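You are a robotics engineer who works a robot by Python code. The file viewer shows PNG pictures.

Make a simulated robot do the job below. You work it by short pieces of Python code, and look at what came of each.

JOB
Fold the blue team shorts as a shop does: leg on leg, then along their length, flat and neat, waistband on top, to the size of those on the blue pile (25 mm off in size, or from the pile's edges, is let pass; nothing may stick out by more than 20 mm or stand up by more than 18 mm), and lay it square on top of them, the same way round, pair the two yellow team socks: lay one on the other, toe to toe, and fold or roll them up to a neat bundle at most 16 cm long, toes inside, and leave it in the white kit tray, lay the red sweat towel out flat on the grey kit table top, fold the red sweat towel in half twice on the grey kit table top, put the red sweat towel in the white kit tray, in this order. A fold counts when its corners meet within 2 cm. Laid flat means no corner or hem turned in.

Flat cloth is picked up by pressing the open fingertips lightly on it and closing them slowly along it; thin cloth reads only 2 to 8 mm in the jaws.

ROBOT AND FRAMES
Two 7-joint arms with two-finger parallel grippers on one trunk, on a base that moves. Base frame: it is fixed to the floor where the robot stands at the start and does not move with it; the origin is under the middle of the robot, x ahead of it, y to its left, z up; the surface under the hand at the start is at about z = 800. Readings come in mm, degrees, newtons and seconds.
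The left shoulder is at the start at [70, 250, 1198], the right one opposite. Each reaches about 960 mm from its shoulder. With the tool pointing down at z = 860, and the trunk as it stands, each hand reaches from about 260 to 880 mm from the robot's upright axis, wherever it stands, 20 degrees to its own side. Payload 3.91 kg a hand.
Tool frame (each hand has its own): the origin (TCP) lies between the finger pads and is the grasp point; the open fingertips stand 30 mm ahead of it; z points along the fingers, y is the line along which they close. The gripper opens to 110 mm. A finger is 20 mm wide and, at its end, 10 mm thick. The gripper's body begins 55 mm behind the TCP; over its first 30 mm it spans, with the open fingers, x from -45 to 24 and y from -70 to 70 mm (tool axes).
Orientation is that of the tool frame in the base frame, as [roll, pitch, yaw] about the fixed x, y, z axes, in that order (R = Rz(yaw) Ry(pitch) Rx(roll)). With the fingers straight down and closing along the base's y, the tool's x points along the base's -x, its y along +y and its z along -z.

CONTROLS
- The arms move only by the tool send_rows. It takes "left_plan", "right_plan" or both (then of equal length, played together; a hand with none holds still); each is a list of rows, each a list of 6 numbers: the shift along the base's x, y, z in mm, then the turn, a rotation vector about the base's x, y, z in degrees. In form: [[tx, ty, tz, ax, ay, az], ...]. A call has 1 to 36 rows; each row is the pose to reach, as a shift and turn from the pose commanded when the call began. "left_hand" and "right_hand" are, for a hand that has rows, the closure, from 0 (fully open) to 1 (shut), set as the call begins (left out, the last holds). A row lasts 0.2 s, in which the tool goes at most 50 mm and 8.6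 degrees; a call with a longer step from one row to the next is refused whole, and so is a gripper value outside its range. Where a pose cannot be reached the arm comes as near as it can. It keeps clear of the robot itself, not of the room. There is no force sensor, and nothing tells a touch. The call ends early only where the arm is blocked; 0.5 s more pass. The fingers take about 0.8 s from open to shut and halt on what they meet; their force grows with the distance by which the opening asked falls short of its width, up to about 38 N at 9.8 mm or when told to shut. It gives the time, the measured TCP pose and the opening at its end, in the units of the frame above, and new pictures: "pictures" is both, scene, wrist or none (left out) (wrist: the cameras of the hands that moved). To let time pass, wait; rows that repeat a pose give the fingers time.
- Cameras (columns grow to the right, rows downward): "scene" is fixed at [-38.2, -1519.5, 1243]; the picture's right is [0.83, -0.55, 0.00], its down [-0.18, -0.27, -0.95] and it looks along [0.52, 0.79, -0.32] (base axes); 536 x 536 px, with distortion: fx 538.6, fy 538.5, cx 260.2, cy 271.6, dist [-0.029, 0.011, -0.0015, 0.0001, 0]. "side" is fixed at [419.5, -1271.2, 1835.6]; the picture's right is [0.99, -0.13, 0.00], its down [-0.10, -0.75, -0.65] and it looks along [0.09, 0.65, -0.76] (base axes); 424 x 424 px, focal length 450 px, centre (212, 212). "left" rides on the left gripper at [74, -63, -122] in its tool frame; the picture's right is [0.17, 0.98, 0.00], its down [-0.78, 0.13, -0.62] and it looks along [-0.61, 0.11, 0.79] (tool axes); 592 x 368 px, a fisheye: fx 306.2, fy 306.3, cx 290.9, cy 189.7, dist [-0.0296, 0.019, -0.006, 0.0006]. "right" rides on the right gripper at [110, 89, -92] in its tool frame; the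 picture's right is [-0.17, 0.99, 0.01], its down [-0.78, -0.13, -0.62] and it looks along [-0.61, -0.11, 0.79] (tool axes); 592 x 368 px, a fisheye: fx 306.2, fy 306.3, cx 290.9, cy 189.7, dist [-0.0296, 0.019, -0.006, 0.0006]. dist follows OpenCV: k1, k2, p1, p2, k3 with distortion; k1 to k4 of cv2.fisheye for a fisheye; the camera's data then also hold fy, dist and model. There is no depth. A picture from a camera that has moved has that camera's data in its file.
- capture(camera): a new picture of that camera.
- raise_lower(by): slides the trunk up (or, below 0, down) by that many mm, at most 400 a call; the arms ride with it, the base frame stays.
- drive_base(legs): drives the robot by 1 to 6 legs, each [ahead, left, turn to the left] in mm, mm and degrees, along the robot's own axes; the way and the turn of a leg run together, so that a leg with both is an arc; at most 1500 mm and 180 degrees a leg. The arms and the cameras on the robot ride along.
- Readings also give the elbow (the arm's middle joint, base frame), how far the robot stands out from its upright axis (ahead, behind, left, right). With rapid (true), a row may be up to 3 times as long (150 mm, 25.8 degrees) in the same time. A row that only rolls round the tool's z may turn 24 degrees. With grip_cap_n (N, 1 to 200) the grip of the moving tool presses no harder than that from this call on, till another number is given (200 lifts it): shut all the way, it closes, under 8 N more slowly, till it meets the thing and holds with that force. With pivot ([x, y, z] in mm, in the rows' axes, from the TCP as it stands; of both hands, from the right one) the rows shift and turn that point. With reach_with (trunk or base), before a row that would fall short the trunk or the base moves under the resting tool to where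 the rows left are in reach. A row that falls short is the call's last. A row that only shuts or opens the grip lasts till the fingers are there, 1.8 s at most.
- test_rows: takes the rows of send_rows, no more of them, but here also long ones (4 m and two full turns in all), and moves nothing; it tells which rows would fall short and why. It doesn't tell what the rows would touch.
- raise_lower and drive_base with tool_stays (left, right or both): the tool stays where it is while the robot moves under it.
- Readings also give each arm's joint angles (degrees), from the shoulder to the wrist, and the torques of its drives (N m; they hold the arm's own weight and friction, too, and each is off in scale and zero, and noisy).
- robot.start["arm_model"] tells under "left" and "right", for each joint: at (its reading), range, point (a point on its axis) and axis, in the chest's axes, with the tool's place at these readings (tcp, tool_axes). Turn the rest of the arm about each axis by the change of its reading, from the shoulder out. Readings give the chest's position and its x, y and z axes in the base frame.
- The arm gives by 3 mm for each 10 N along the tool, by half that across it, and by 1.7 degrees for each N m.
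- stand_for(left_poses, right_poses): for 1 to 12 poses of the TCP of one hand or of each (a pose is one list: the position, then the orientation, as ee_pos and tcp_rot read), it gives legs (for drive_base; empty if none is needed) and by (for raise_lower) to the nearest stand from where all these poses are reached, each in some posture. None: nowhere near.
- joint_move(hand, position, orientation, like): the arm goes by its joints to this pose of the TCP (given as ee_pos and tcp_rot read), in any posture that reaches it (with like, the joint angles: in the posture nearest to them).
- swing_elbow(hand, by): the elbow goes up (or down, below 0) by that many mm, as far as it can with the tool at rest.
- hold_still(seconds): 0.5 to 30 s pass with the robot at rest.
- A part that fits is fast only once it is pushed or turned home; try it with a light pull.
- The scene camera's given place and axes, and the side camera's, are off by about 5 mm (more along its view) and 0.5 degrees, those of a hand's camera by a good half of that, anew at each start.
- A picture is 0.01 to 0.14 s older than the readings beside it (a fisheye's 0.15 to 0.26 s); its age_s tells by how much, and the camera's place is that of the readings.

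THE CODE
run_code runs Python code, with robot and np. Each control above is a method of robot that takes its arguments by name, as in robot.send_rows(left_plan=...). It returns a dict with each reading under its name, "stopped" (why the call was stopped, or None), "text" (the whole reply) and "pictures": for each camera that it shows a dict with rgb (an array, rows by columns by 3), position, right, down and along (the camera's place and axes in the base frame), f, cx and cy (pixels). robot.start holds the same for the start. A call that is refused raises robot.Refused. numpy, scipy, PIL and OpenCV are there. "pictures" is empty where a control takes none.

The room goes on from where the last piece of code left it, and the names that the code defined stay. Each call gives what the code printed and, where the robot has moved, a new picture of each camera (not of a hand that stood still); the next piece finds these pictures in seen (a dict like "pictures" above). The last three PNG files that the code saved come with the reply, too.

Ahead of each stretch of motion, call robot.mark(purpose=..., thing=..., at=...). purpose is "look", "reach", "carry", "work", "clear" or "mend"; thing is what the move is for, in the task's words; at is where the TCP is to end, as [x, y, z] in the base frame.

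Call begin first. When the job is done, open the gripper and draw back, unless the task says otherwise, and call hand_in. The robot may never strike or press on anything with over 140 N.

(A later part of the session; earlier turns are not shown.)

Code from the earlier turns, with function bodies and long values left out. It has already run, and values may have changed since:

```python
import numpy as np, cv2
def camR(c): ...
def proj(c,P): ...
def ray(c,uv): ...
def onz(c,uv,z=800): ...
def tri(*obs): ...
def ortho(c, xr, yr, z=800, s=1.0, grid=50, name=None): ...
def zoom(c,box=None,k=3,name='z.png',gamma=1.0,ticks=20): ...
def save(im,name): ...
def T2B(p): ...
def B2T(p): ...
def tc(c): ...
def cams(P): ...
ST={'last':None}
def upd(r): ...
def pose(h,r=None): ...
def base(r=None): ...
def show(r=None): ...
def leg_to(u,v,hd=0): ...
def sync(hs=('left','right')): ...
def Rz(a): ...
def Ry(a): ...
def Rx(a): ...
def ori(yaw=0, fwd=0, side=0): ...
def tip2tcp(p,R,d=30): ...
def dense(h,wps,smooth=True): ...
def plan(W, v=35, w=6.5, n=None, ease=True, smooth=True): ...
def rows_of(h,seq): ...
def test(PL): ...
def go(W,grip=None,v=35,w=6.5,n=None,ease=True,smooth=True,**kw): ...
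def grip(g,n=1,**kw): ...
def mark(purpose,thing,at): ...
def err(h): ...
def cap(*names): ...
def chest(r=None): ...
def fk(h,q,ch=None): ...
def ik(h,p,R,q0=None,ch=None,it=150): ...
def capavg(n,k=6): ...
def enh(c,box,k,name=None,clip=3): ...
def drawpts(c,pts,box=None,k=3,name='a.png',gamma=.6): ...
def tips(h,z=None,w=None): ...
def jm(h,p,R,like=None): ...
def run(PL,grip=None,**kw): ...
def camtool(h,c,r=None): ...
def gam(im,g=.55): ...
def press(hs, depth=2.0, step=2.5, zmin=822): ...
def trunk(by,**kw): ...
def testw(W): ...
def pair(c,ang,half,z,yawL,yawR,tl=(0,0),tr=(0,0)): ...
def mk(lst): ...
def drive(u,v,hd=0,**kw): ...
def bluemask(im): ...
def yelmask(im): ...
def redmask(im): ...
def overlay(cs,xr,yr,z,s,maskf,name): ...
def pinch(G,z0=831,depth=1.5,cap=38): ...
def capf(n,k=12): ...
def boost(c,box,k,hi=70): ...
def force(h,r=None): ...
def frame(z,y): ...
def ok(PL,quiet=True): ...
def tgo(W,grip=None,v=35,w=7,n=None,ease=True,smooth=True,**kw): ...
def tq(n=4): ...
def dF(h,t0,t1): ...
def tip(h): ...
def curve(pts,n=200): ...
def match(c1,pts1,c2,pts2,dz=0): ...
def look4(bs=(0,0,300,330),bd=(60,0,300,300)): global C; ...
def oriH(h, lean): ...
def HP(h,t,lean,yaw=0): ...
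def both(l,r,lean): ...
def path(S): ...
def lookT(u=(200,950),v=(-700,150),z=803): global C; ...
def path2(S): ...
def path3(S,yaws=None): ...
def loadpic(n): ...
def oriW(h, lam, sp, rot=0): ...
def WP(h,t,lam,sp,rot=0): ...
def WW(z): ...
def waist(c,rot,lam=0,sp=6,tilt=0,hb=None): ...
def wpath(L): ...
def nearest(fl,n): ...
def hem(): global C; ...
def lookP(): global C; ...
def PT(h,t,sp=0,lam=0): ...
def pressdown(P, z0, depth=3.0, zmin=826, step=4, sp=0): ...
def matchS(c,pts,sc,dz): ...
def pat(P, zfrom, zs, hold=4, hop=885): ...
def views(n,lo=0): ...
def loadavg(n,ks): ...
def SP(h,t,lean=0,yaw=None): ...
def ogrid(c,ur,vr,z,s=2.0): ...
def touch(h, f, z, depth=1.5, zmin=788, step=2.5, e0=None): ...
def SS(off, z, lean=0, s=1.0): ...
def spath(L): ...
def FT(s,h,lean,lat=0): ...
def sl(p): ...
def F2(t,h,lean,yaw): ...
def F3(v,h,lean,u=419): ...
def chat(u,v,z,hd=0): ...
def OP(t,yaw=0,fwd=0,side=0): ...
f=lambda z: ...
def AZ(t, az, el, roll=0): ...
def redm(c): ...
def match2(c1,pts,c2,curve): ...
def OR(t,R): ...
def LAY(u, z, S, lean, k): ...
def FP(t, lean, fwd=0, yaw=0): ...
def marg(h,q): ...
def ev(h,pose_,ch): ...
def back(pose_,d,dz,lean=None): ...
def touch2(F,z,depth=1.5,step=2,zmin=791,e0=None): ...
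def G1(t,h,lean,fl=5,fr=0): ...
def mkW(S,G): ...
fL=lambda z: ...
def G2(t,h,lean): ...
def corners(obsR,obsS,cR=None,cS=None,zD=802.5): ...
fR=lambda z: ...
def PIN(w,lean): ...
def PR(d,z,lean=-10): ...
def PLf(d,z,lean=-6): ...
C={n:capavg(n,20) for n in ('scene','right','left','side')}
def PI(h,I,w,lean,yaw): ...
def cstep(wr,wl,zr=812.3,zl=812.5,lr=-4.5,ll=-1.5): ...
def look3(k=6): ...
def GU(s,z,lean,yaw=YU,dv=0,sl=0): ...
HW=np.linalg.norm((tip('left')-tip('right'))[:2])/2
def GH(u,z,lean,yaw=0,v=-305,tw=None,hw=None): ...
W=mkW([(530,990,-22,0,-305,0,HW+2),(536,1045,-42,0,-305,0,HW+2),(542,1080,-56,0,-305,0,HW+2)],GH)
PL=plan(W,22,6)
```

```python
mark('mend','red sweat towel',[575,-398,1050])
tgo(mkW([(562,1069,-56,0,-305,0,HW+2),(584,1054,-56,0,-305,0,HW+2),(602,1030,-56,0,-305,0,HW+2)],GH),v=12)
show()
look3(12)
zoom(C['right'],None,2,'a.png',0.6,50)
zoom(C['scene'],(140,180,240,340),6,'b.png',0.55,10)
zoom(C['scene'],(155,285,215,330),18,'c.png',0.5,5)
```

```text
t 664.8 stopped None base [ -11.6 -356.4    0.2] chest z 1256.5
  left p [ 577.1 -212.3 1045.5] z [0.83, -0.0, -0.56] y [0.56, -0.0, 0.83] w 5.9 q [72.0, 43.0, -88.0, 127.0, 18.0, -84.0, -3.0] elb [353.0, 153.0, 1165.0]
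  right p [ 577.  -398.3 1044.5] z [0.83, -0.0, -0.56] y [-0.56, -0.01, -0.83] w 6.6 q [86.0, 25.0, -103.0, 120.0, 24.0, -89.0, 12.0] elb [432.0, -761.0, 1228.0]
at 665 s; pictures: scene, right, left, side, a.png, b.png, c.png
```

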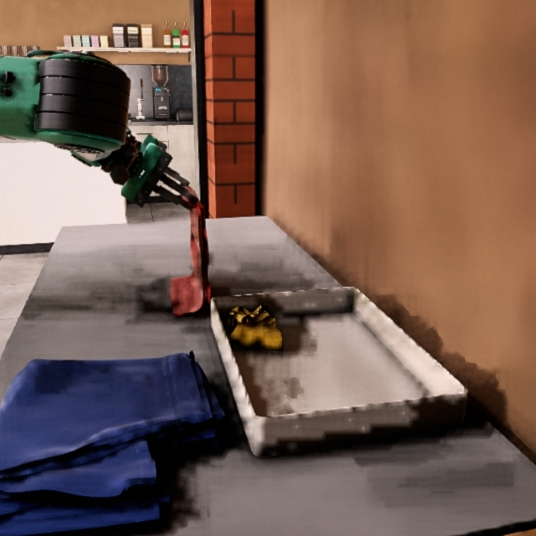

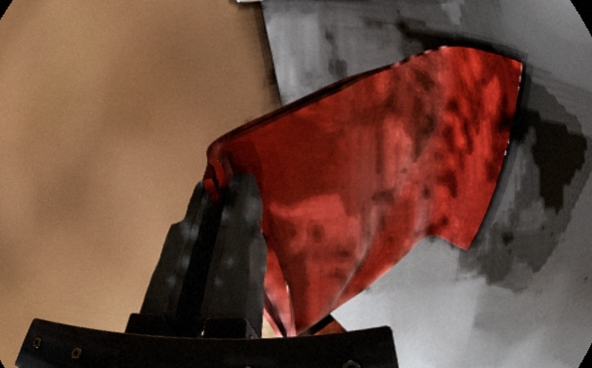

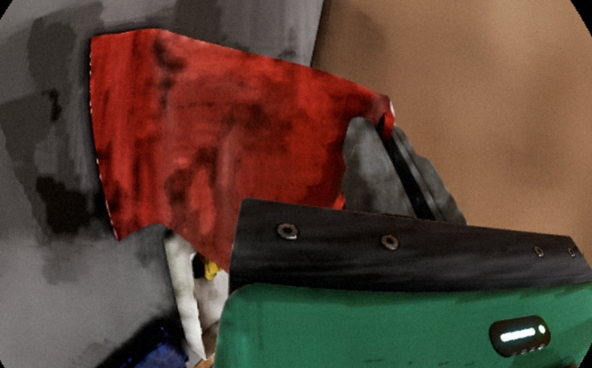

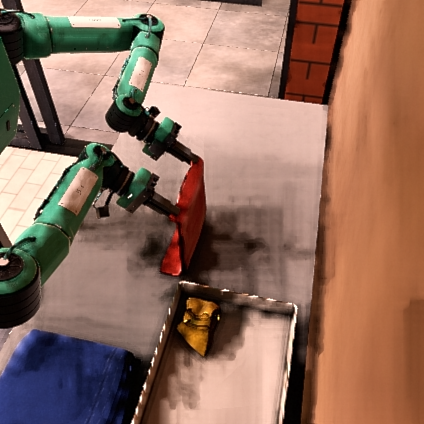

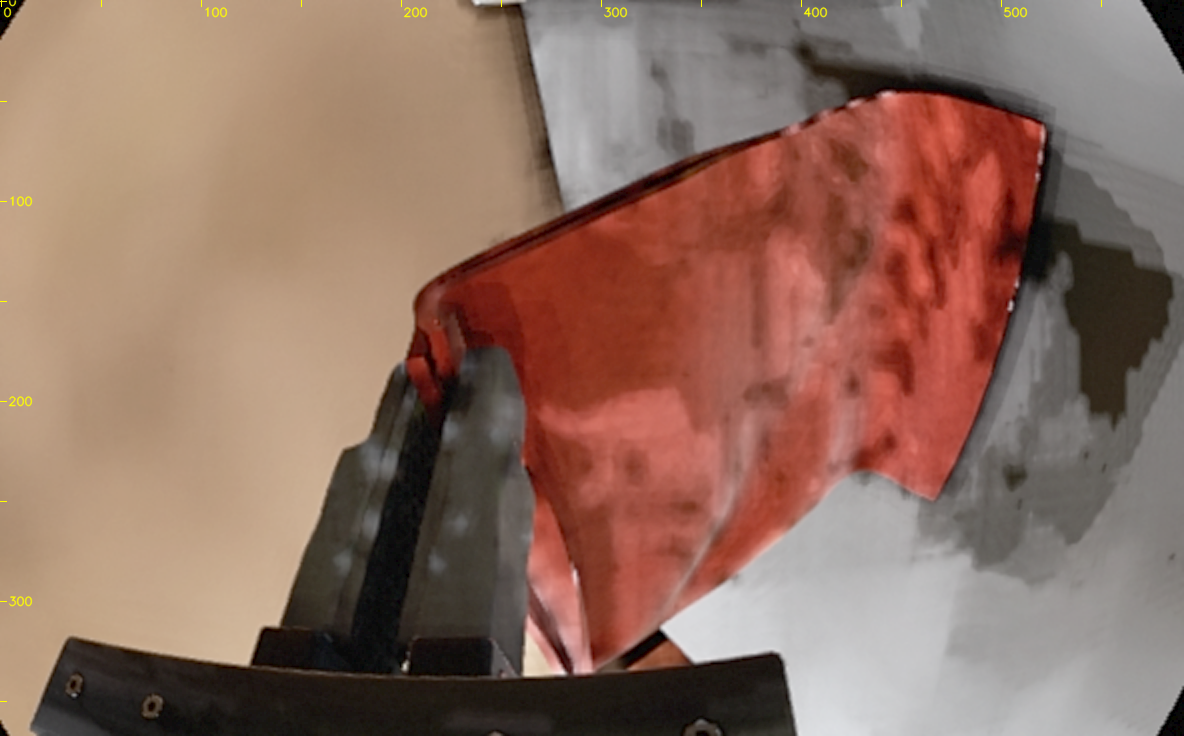

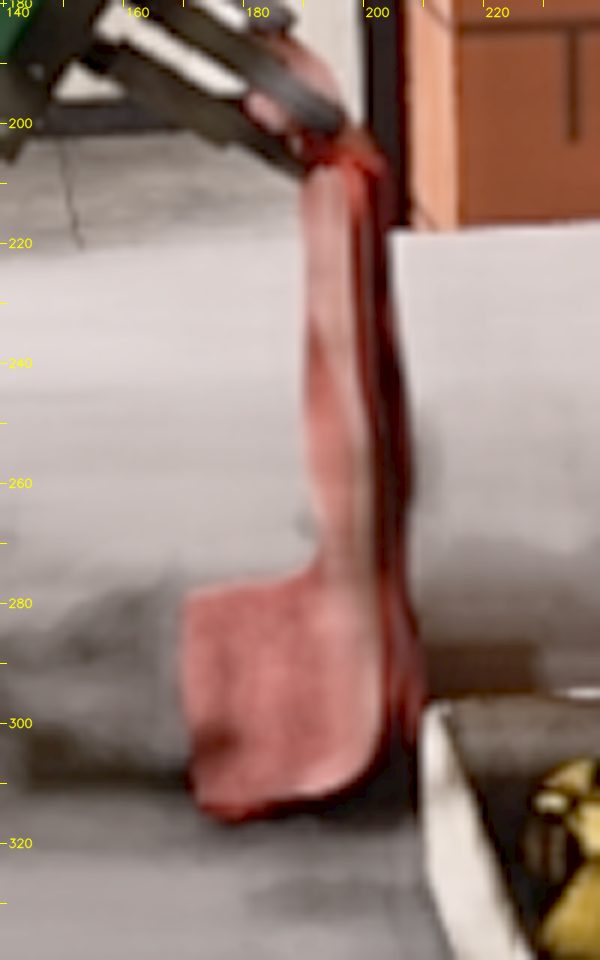

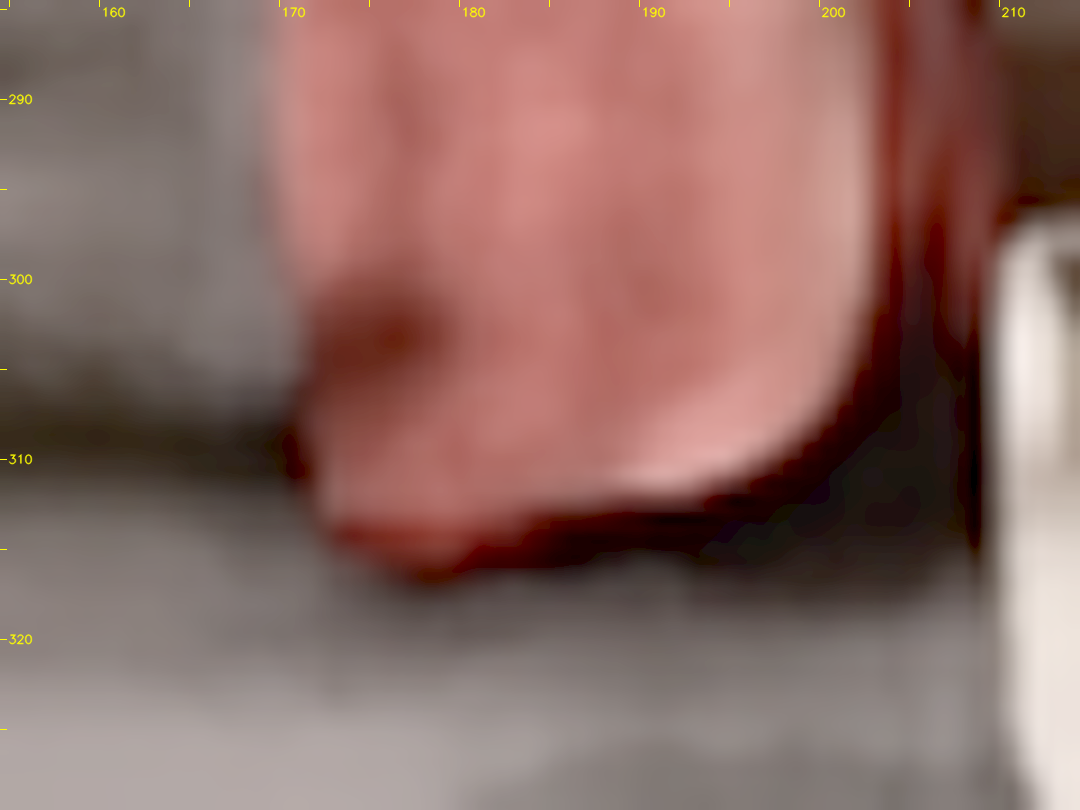

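```python
for c,uv in (('right',(521,62)),('right',(467,249)),('left',(92,38)),('left',(119,240))): print(c,np.ravel(onz(C[c],uv,805)).round(1))
mark('mend','red sweat towel',[655,-398,952])
tgo(mkW([(640,984,-54,0,-305,0,HW+2),(677,936,-48,0,-305,0,HW+2)],GH),v=18)
show()
look3(12); C['side']=capavg('side',6)
zoom(C['right'],None,2,'a.png',0.6,50)
zoom(C['left'],None,2,'b.png',0.6,50)
zoom(C['scene'],(150,210,270,330),8,'c.png',0.55,10)
```

```text
right [ 548.2 -428.6  805. ]
right [ 559.6 -204.8  805. ]
left [ 557.8 -190.1  805. ]
left [ 548.  -425.4  805. ]
t 667.6 stopped None base [ -11.6 -356.4    0.2] chest z 1257.7
  left p [ 654.9 -212.   954.5] z [0.74, 0.0, -0.67] y [0.67, -0.0, 0.74] w 5.5 q [69.0, 38.0, -91.0, 107.0, 22.0, -70.0, -8.0] elb [367.0, 125.0, 1142.0]
  right p [ 654.8 -397.6  954.2] z [0.75, -0.0, -0.67] y [-0.67, -0.0, -0.75] w 6.6 q [81.0, 23.0, -105.0, 101.0, 27.0, -73.0, 6.0] elb [434.0, -744.0, 1191.0]
at 668 s; pictures: scene, right, left, side, a.png, b.png, c.png
```

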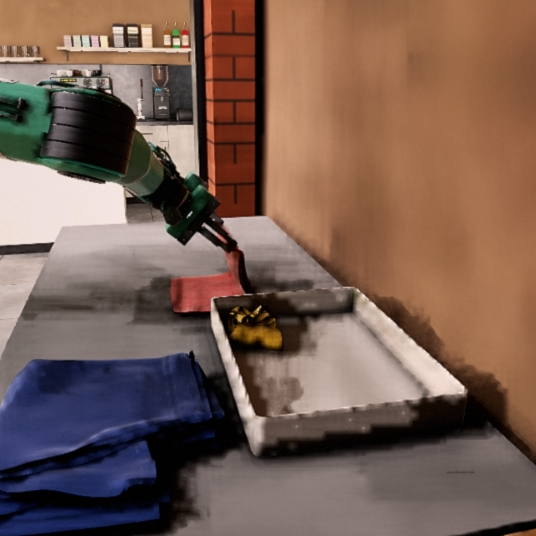

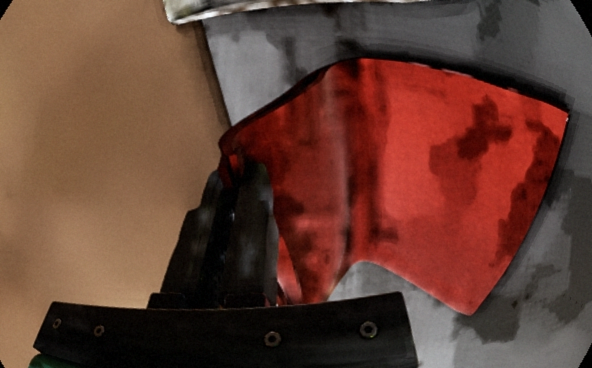

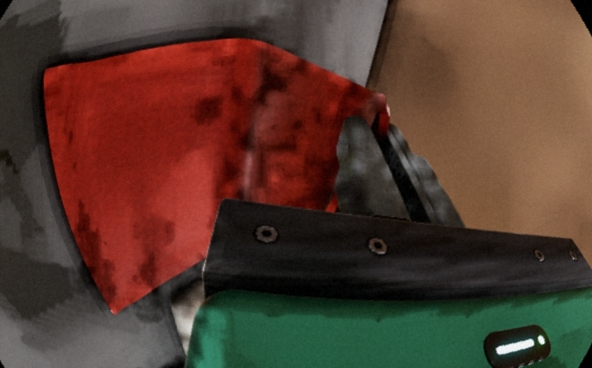

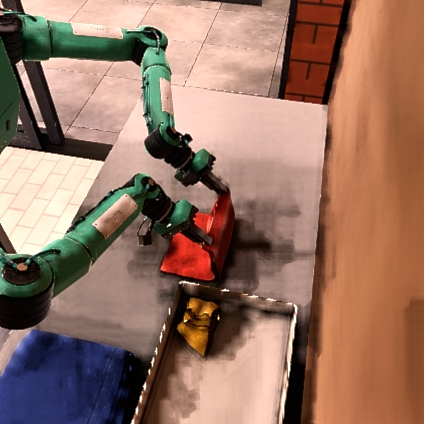

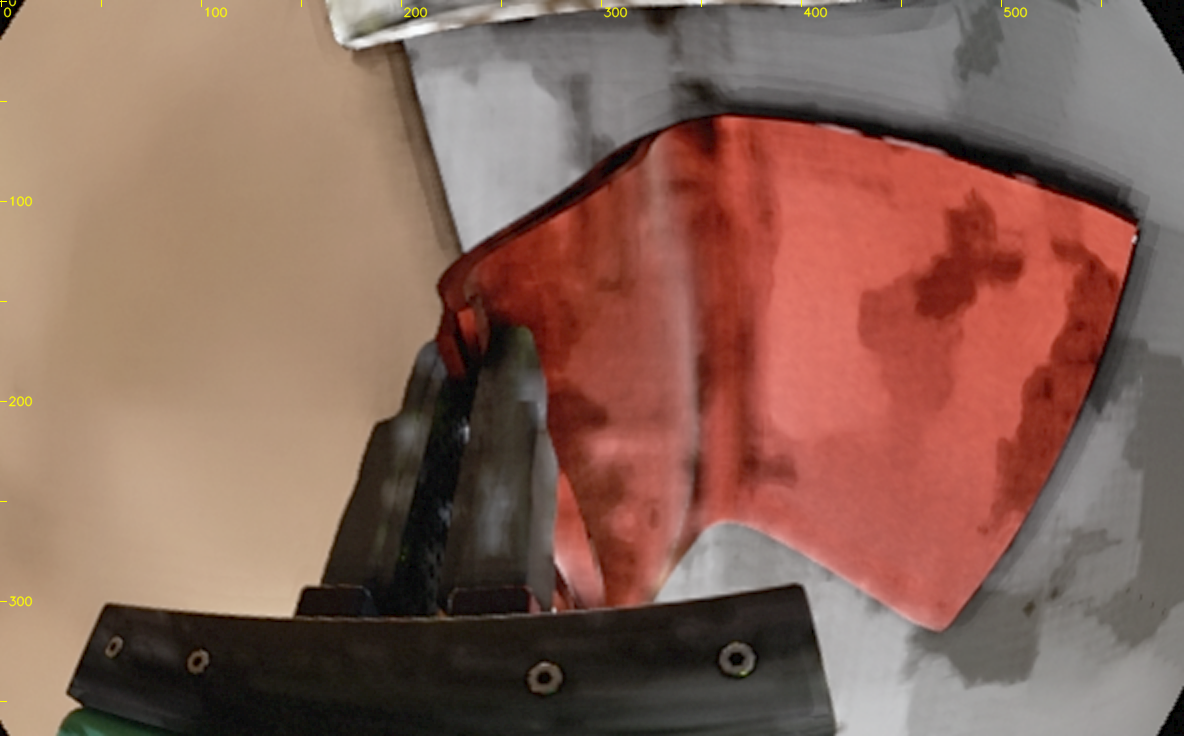

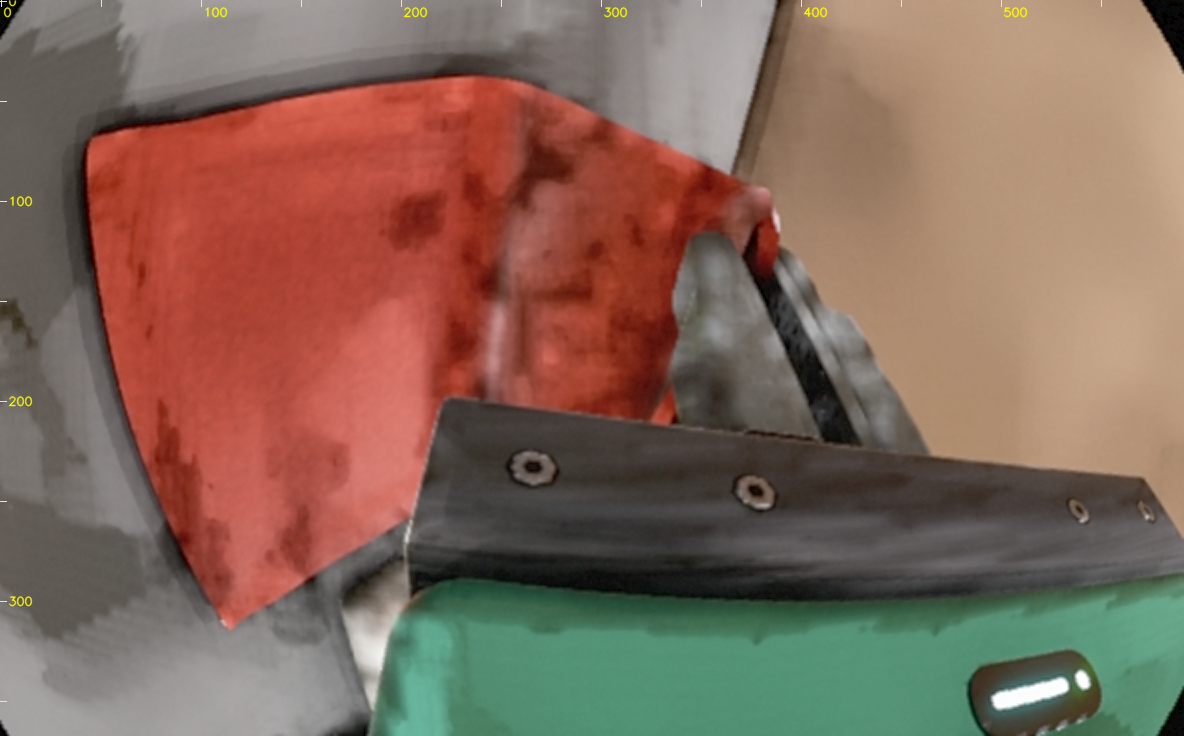

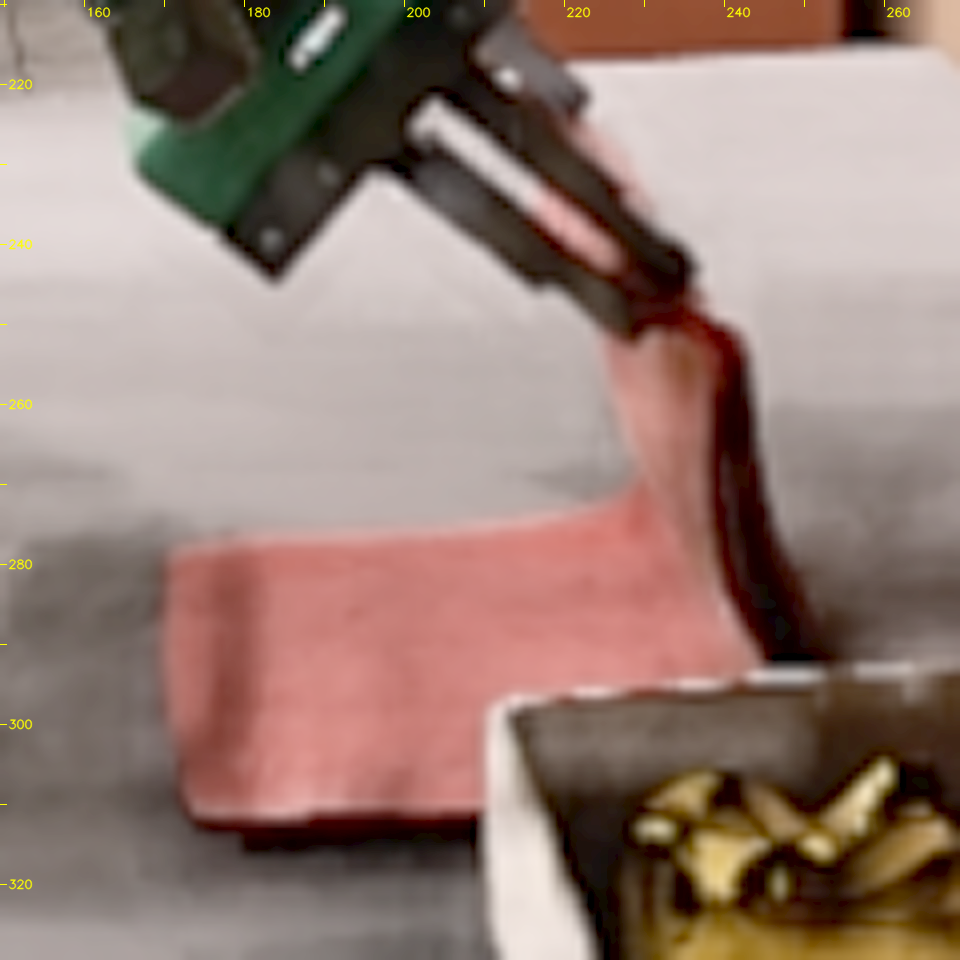

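```python
zoom(C['scene'],(162,298,200,325),26,'a.png',0.5,5)
zoom(C['right'],(500,80,585,140),12,'b.png',0.45,10)
for c,uv in (('right',(568,112)),('right',(471,314)),('right',(420,63)),('right',(400,274)),('left',(45,68)),('left',(114,313)),('left',(200,39)),('left',(200,262))): print(c,uv,np.ravel(onz(C[c],uv,805)).round(1))
for p in ([548,-429,805],[556,-429,801],[556,-424,801],[562,-424,801]): print(p,np.ravel(proj(C['scene'],p)).round(1),np.ravel(proj(C['right'],p)).round(1))
```

```text
right (568, 112) [ 547.4 -425.3  805. ]
right (471, 314) [ 558.1 -204.7  805. ]
right (420, 63) [ 648.2 -430.2  805. ]
right (400, 274) [ 652.  -202.2  805. ]
left (45, 68) [ 557.8 -187.5  805. ]
left (114, 313) [ 547.1 -432.1  805. ]
left (200, 39) [ 665.7 -188.6  805. ]
left (200, 262) [ 664.9 -431.3  805. ]
[548, -429, 805] [173.4 319.1] [568.5 105.6]
[556, -429, 801] [177.5 320.5] [556.5  99.1]
[556, -424, 801] [177.2 319.5] [554.9 107.1]
[562, -424, 801] [180.2 319.3] [545.9 103.9]
at 668 s; pictures: a.png, b.png
```

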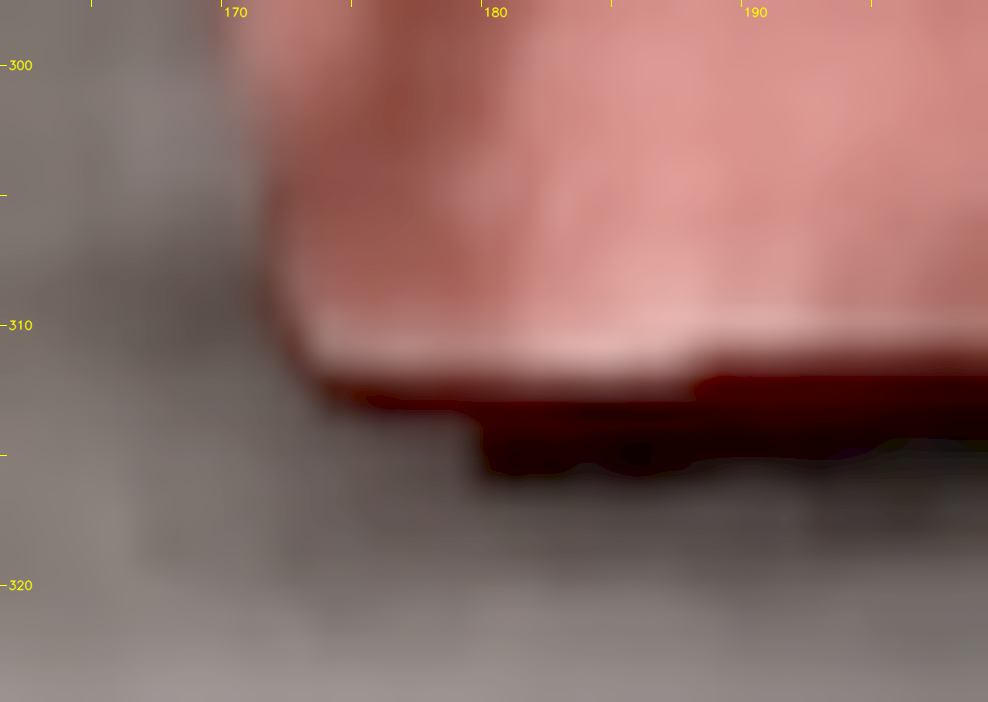

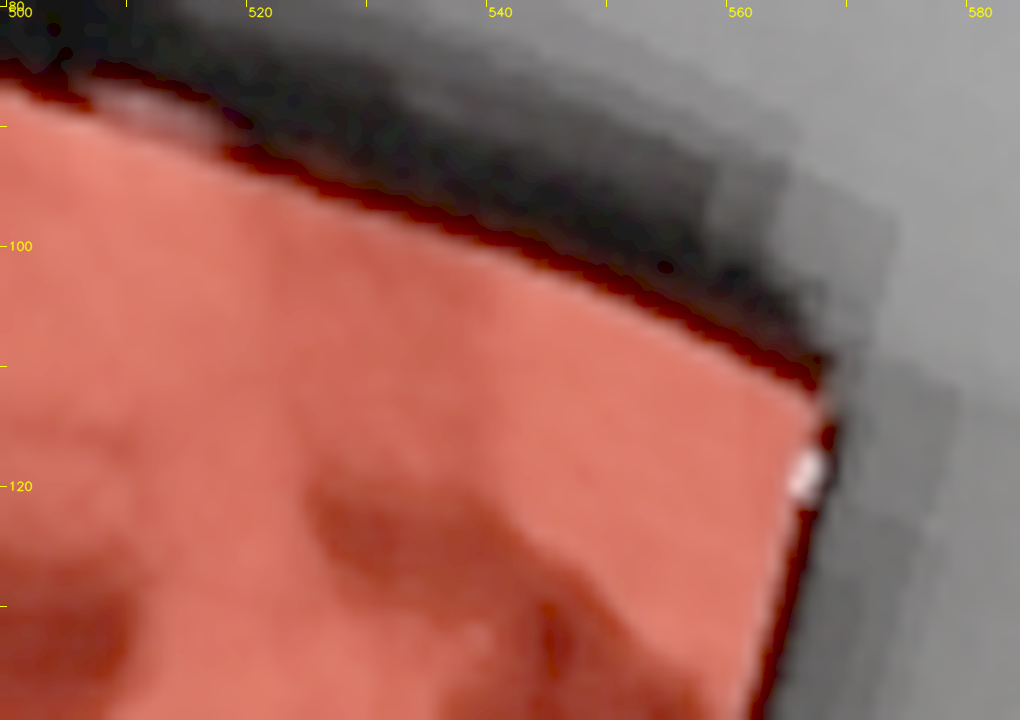

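```python
mark('work','red sweat towel',[562,-402,855])
tgo(mkW([(640,915,-46,0,-307,0,HW+2),(605,878,-45,0,-309,0,HW+2),(583,834,-45,0,-309,0,HW+2)],GH),v=16)
show()
look3(12)
zoom(C['right'],(150,60,400,240),4,'a.png',0.55,10)
zoom(C['left'],(240,40,460,220),4,'b.png',0.55,10)
zoom(C['scene'],(150,265,220,325),14,'c.png',0.5,5)
```

```text
t 670.2 stopped None base [ -11.6 -356.4    0.2] chest z 1257.3
  left p [ 561.4 -216.5  853.4] z [0.71, -0.0, -0.71] y [0.71, -0.0, 0.71] w 5.5 q [59.0, 39.0, -96.0, 112.0, 10.0, -72.0, 2.0] elb [337.0, 130.0, 1088.0]
  right p [ 562.5 -401.7  853.8] z [0.71, -0.0, -0.71] y [-0.71, -0.01, -0.71] w 6.6 q [70.0, 23.0, -110.0, 106.0, 17.0, -77.0, 15.0] elb [416.0, -746.0, 1126.0]
at 670 s; pictures: scene, right, left, side, a.png, b.png, c.png
```

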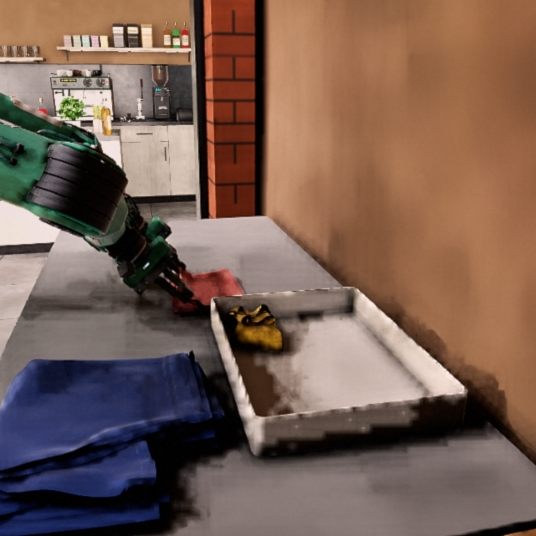

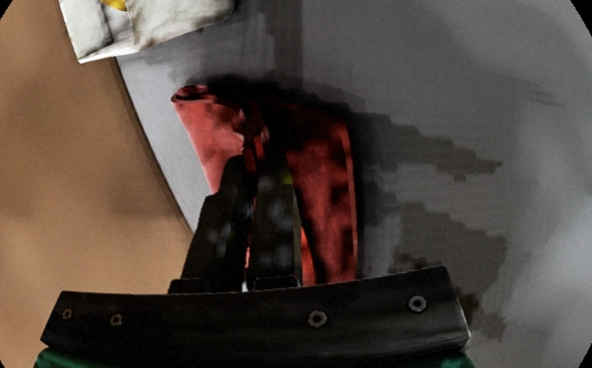

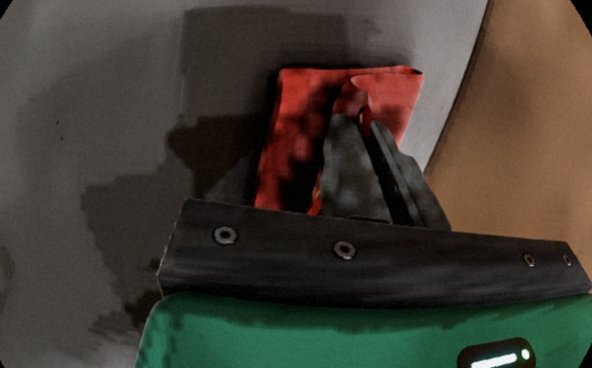

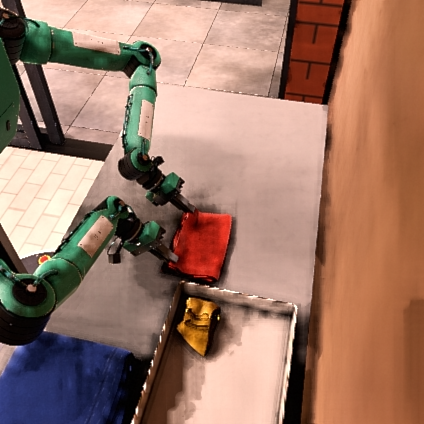

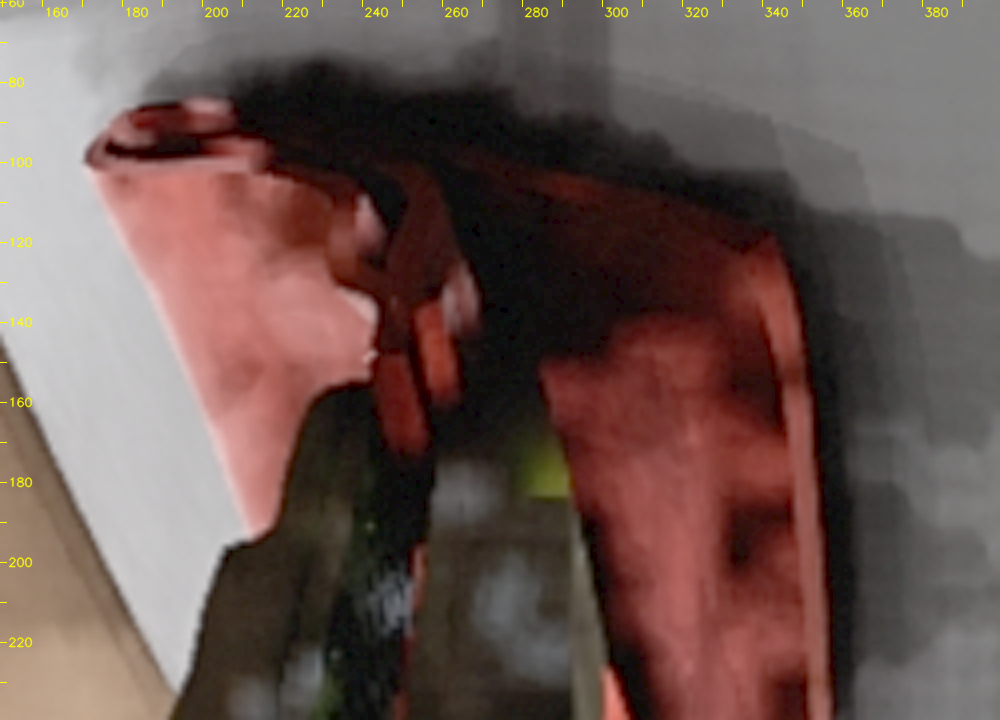

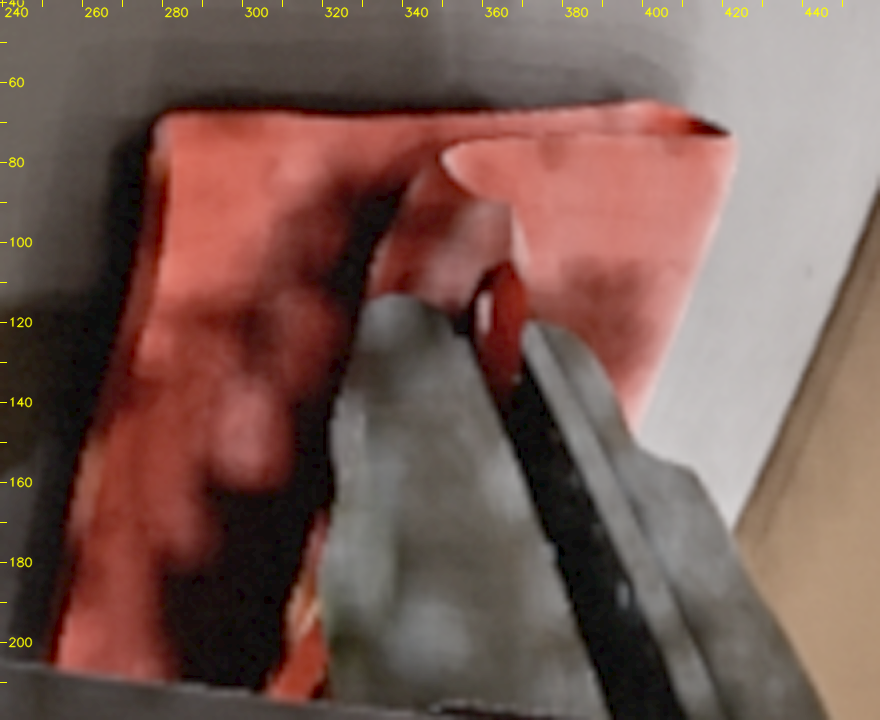

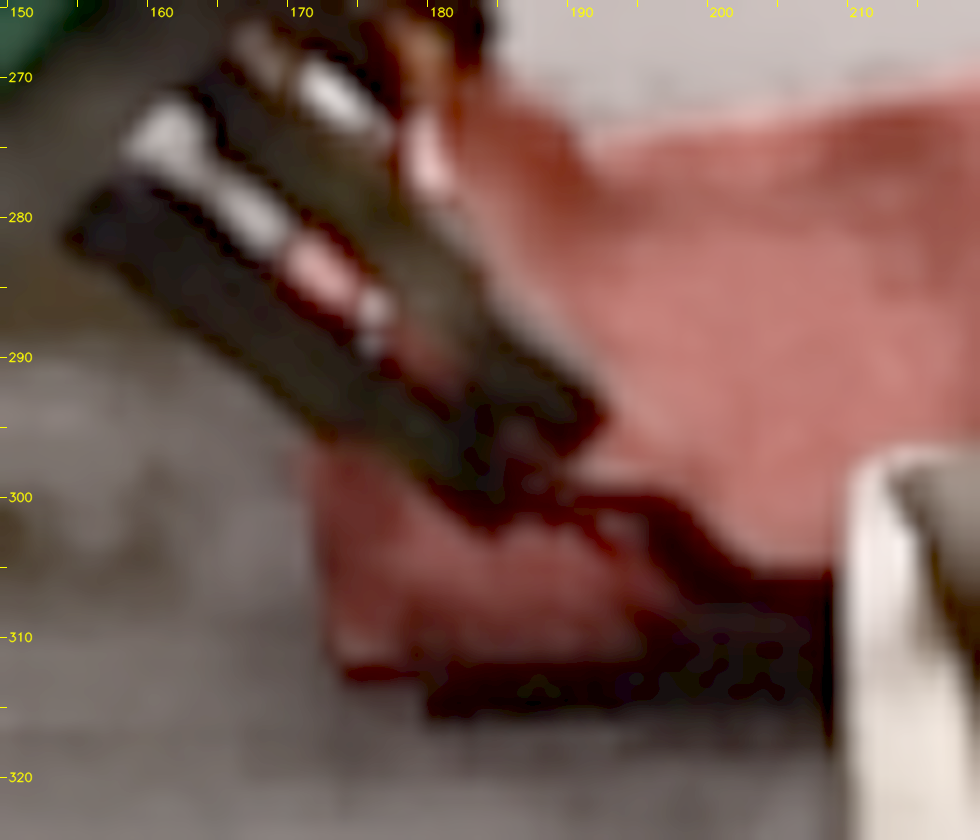

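```python
def onplane(c,uv,p0,n):
    a=np.ravel(onz(c,uv,800)); b=np.ravel(onz(c,uv,830)); t=(p0-a)@n/((b-a)@n); return a+t*(b-a)
for h,pts in (('right',[('C',(247,148),-2.2),('B',(256,136),2.2),('Cjaw',(252,171),-1.6)]),('left',[('loop',(364,107),0),('jaw',(366,135),0)])):
    p,R=pose(h); t=p+30*R[:,2]; print(h,'tip',t.round(1))
    for nm,uv,o in pts:
        P=onplane(C[h],uv,t+o*R[:,1],R[:,1]); print('  ',nm,P.round(1),'tool',((P-t)@R).round(1),'scene',np.ravel(proj(C['scene'],P)).round(1))
for c,uv,z in (('right',(342,121),804),('right',(215,97),813),('right',(228,102),813),('right',(200,87),804),('left',(280,68),805),('left',(380,74),815),('left',(380,67),805)): print(c,uv,np.ravel(onz(C[c],uv,z)).round(1))
print(np.ravel(proj(C['scene'],[547.5,-427,804])))
zoom(C['right'],(200,80,300,190),8,'a.png',0.35,10)
zoom(C['scene'],(170,280,212,320),22,'c.png',0.33,5)
```

```text
right tip [ 583.7 -401.8  832.6]
   C [ 580.  -420.   839.6] tool [18.2 -2.2 -7.5] scene [188.  300.2]
   B [ 580.3 -422.8  833.1] tool [21.   2.2 -2.7] scene [188.5 303.7]
   Cjaw [ 575.8 -410.8  842.9] tool [  9.   -1.6 -12.8] scene [185.4 297.2]
left tip [ 582.6 -216.5  832.2]
   loop [ 574.4 -194.1  840.6] tool [ 22.4   0.  -11.7] scene [175.9 266.1]
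   jaw [ 564.9 -201.   850. ] tool [ 15.5  -0.  -25.1] scene [171.9 263.5]
right (342, 121) [ 553.3 -423.2  804. ]
right (215, 97) [ 647.1 -426.2  813. ]
right (228, 102) [ 632.3 -424.4  813. ]
right (200, 87) [ 683.9 -426.9  804. ]
left (280, 68) [ 556. -187.  805.]
left (380, 74) [ 632.7 -191.2  815. ]
left (380, 67) [ 650.2 -190.6  805. ]
[173.1 319.1]
at 670 s; pictures: a.png, c.png
```

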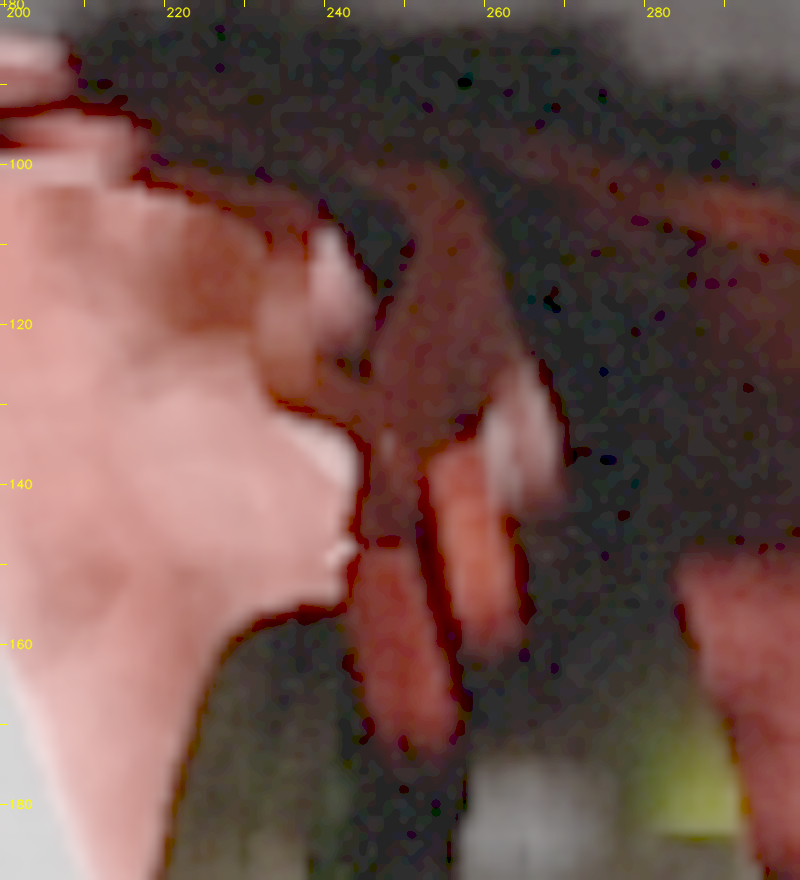

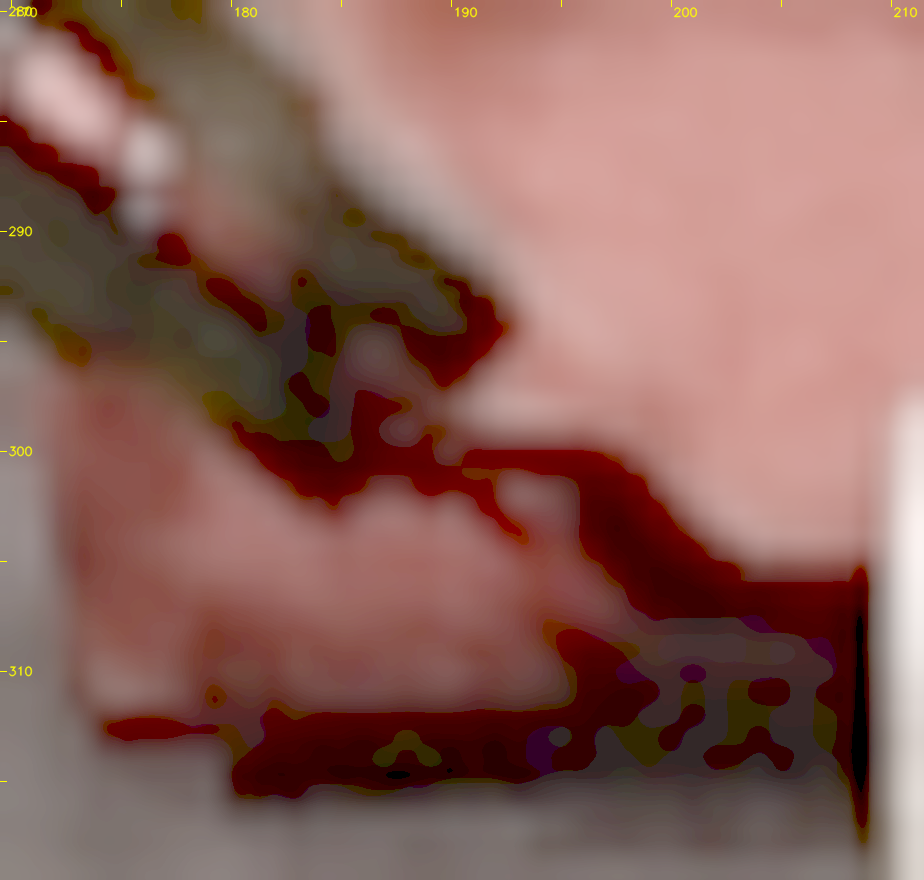

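```python
def REL(h,u,v,z,w,w0,lean=-45):
    n=np.array([np.cos(np.radians(lean)),0,np.sin(np.radians(-lean))]); return SP(h,np.array([u,v,z])+n*(w-w0)/2,lean,0)
mark('work','red sweat towel',[550,-403,845])
tgo({'right':[REL('right',570.5,-403,823.5,6.6,6.6)],'left':[REL('left',577.5,-213,825,5.5,5.5)]},v=6)
print(err('left'),err('right'))
mark('clear','red sweat towel',[505,-403,875])
run({'right':[REL('right',570.5,-403,823.5,18,6.6)]*2,'left':[REL('left',577.5,-213,825,18,5.5)]*2},grip={'right':18,'left':18})
tgo({'right':[REL('right',556,-403,824,18,6.6),REL('right',540,-403,828,18,6.6),REL('right',522,-403,850,18,6.6,-40)],
     'left':[REL('left',562,-213,825.5,18,5.5),REL('left',545,-213,830,18,5.5),REL('left',527,-213,852,18,5.5,-40)]},v=9)
show()
look3(12)
zoom(C['right'],(130,30,380,210),4,'a.png',0.55,10)
zoom(C['left'],(240,20,460,200),4,'b.png',0.55,10)
zoom(C['scene'],(160,280,215,325),18,'c.png',0.45,5)
```

```text
[-0.4 -0.6 -1.3] [-0.4  0.4 -1.7]
t 674.8 stopped None base [ -11.6 -356.4    0.2] chest z 1257.0
  left p [ 512.4 -213.   877.9] z [0.64, 0.0, -0.76] y [0.76, -0.0, 0.64] w 17.6 q [60.0, 42.0, -96.0, 121.0, 15.0, -78.0, 1.0] elb [329.0, 145.0, 1098.0]
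  right p [ 506.8 -402.9  874.6] z [0.64, -0.0, -0.76] y [-0.76, -0.01, -0.64] w 17.6 q [71.0, 24.0, -110.0, 116.0, 22.0, -83.0, 16.0] elb [414.0, -755.0, 1132.0]
at 675 s; pictures: scene, right, left, side, a.png, b.png, c.png
```

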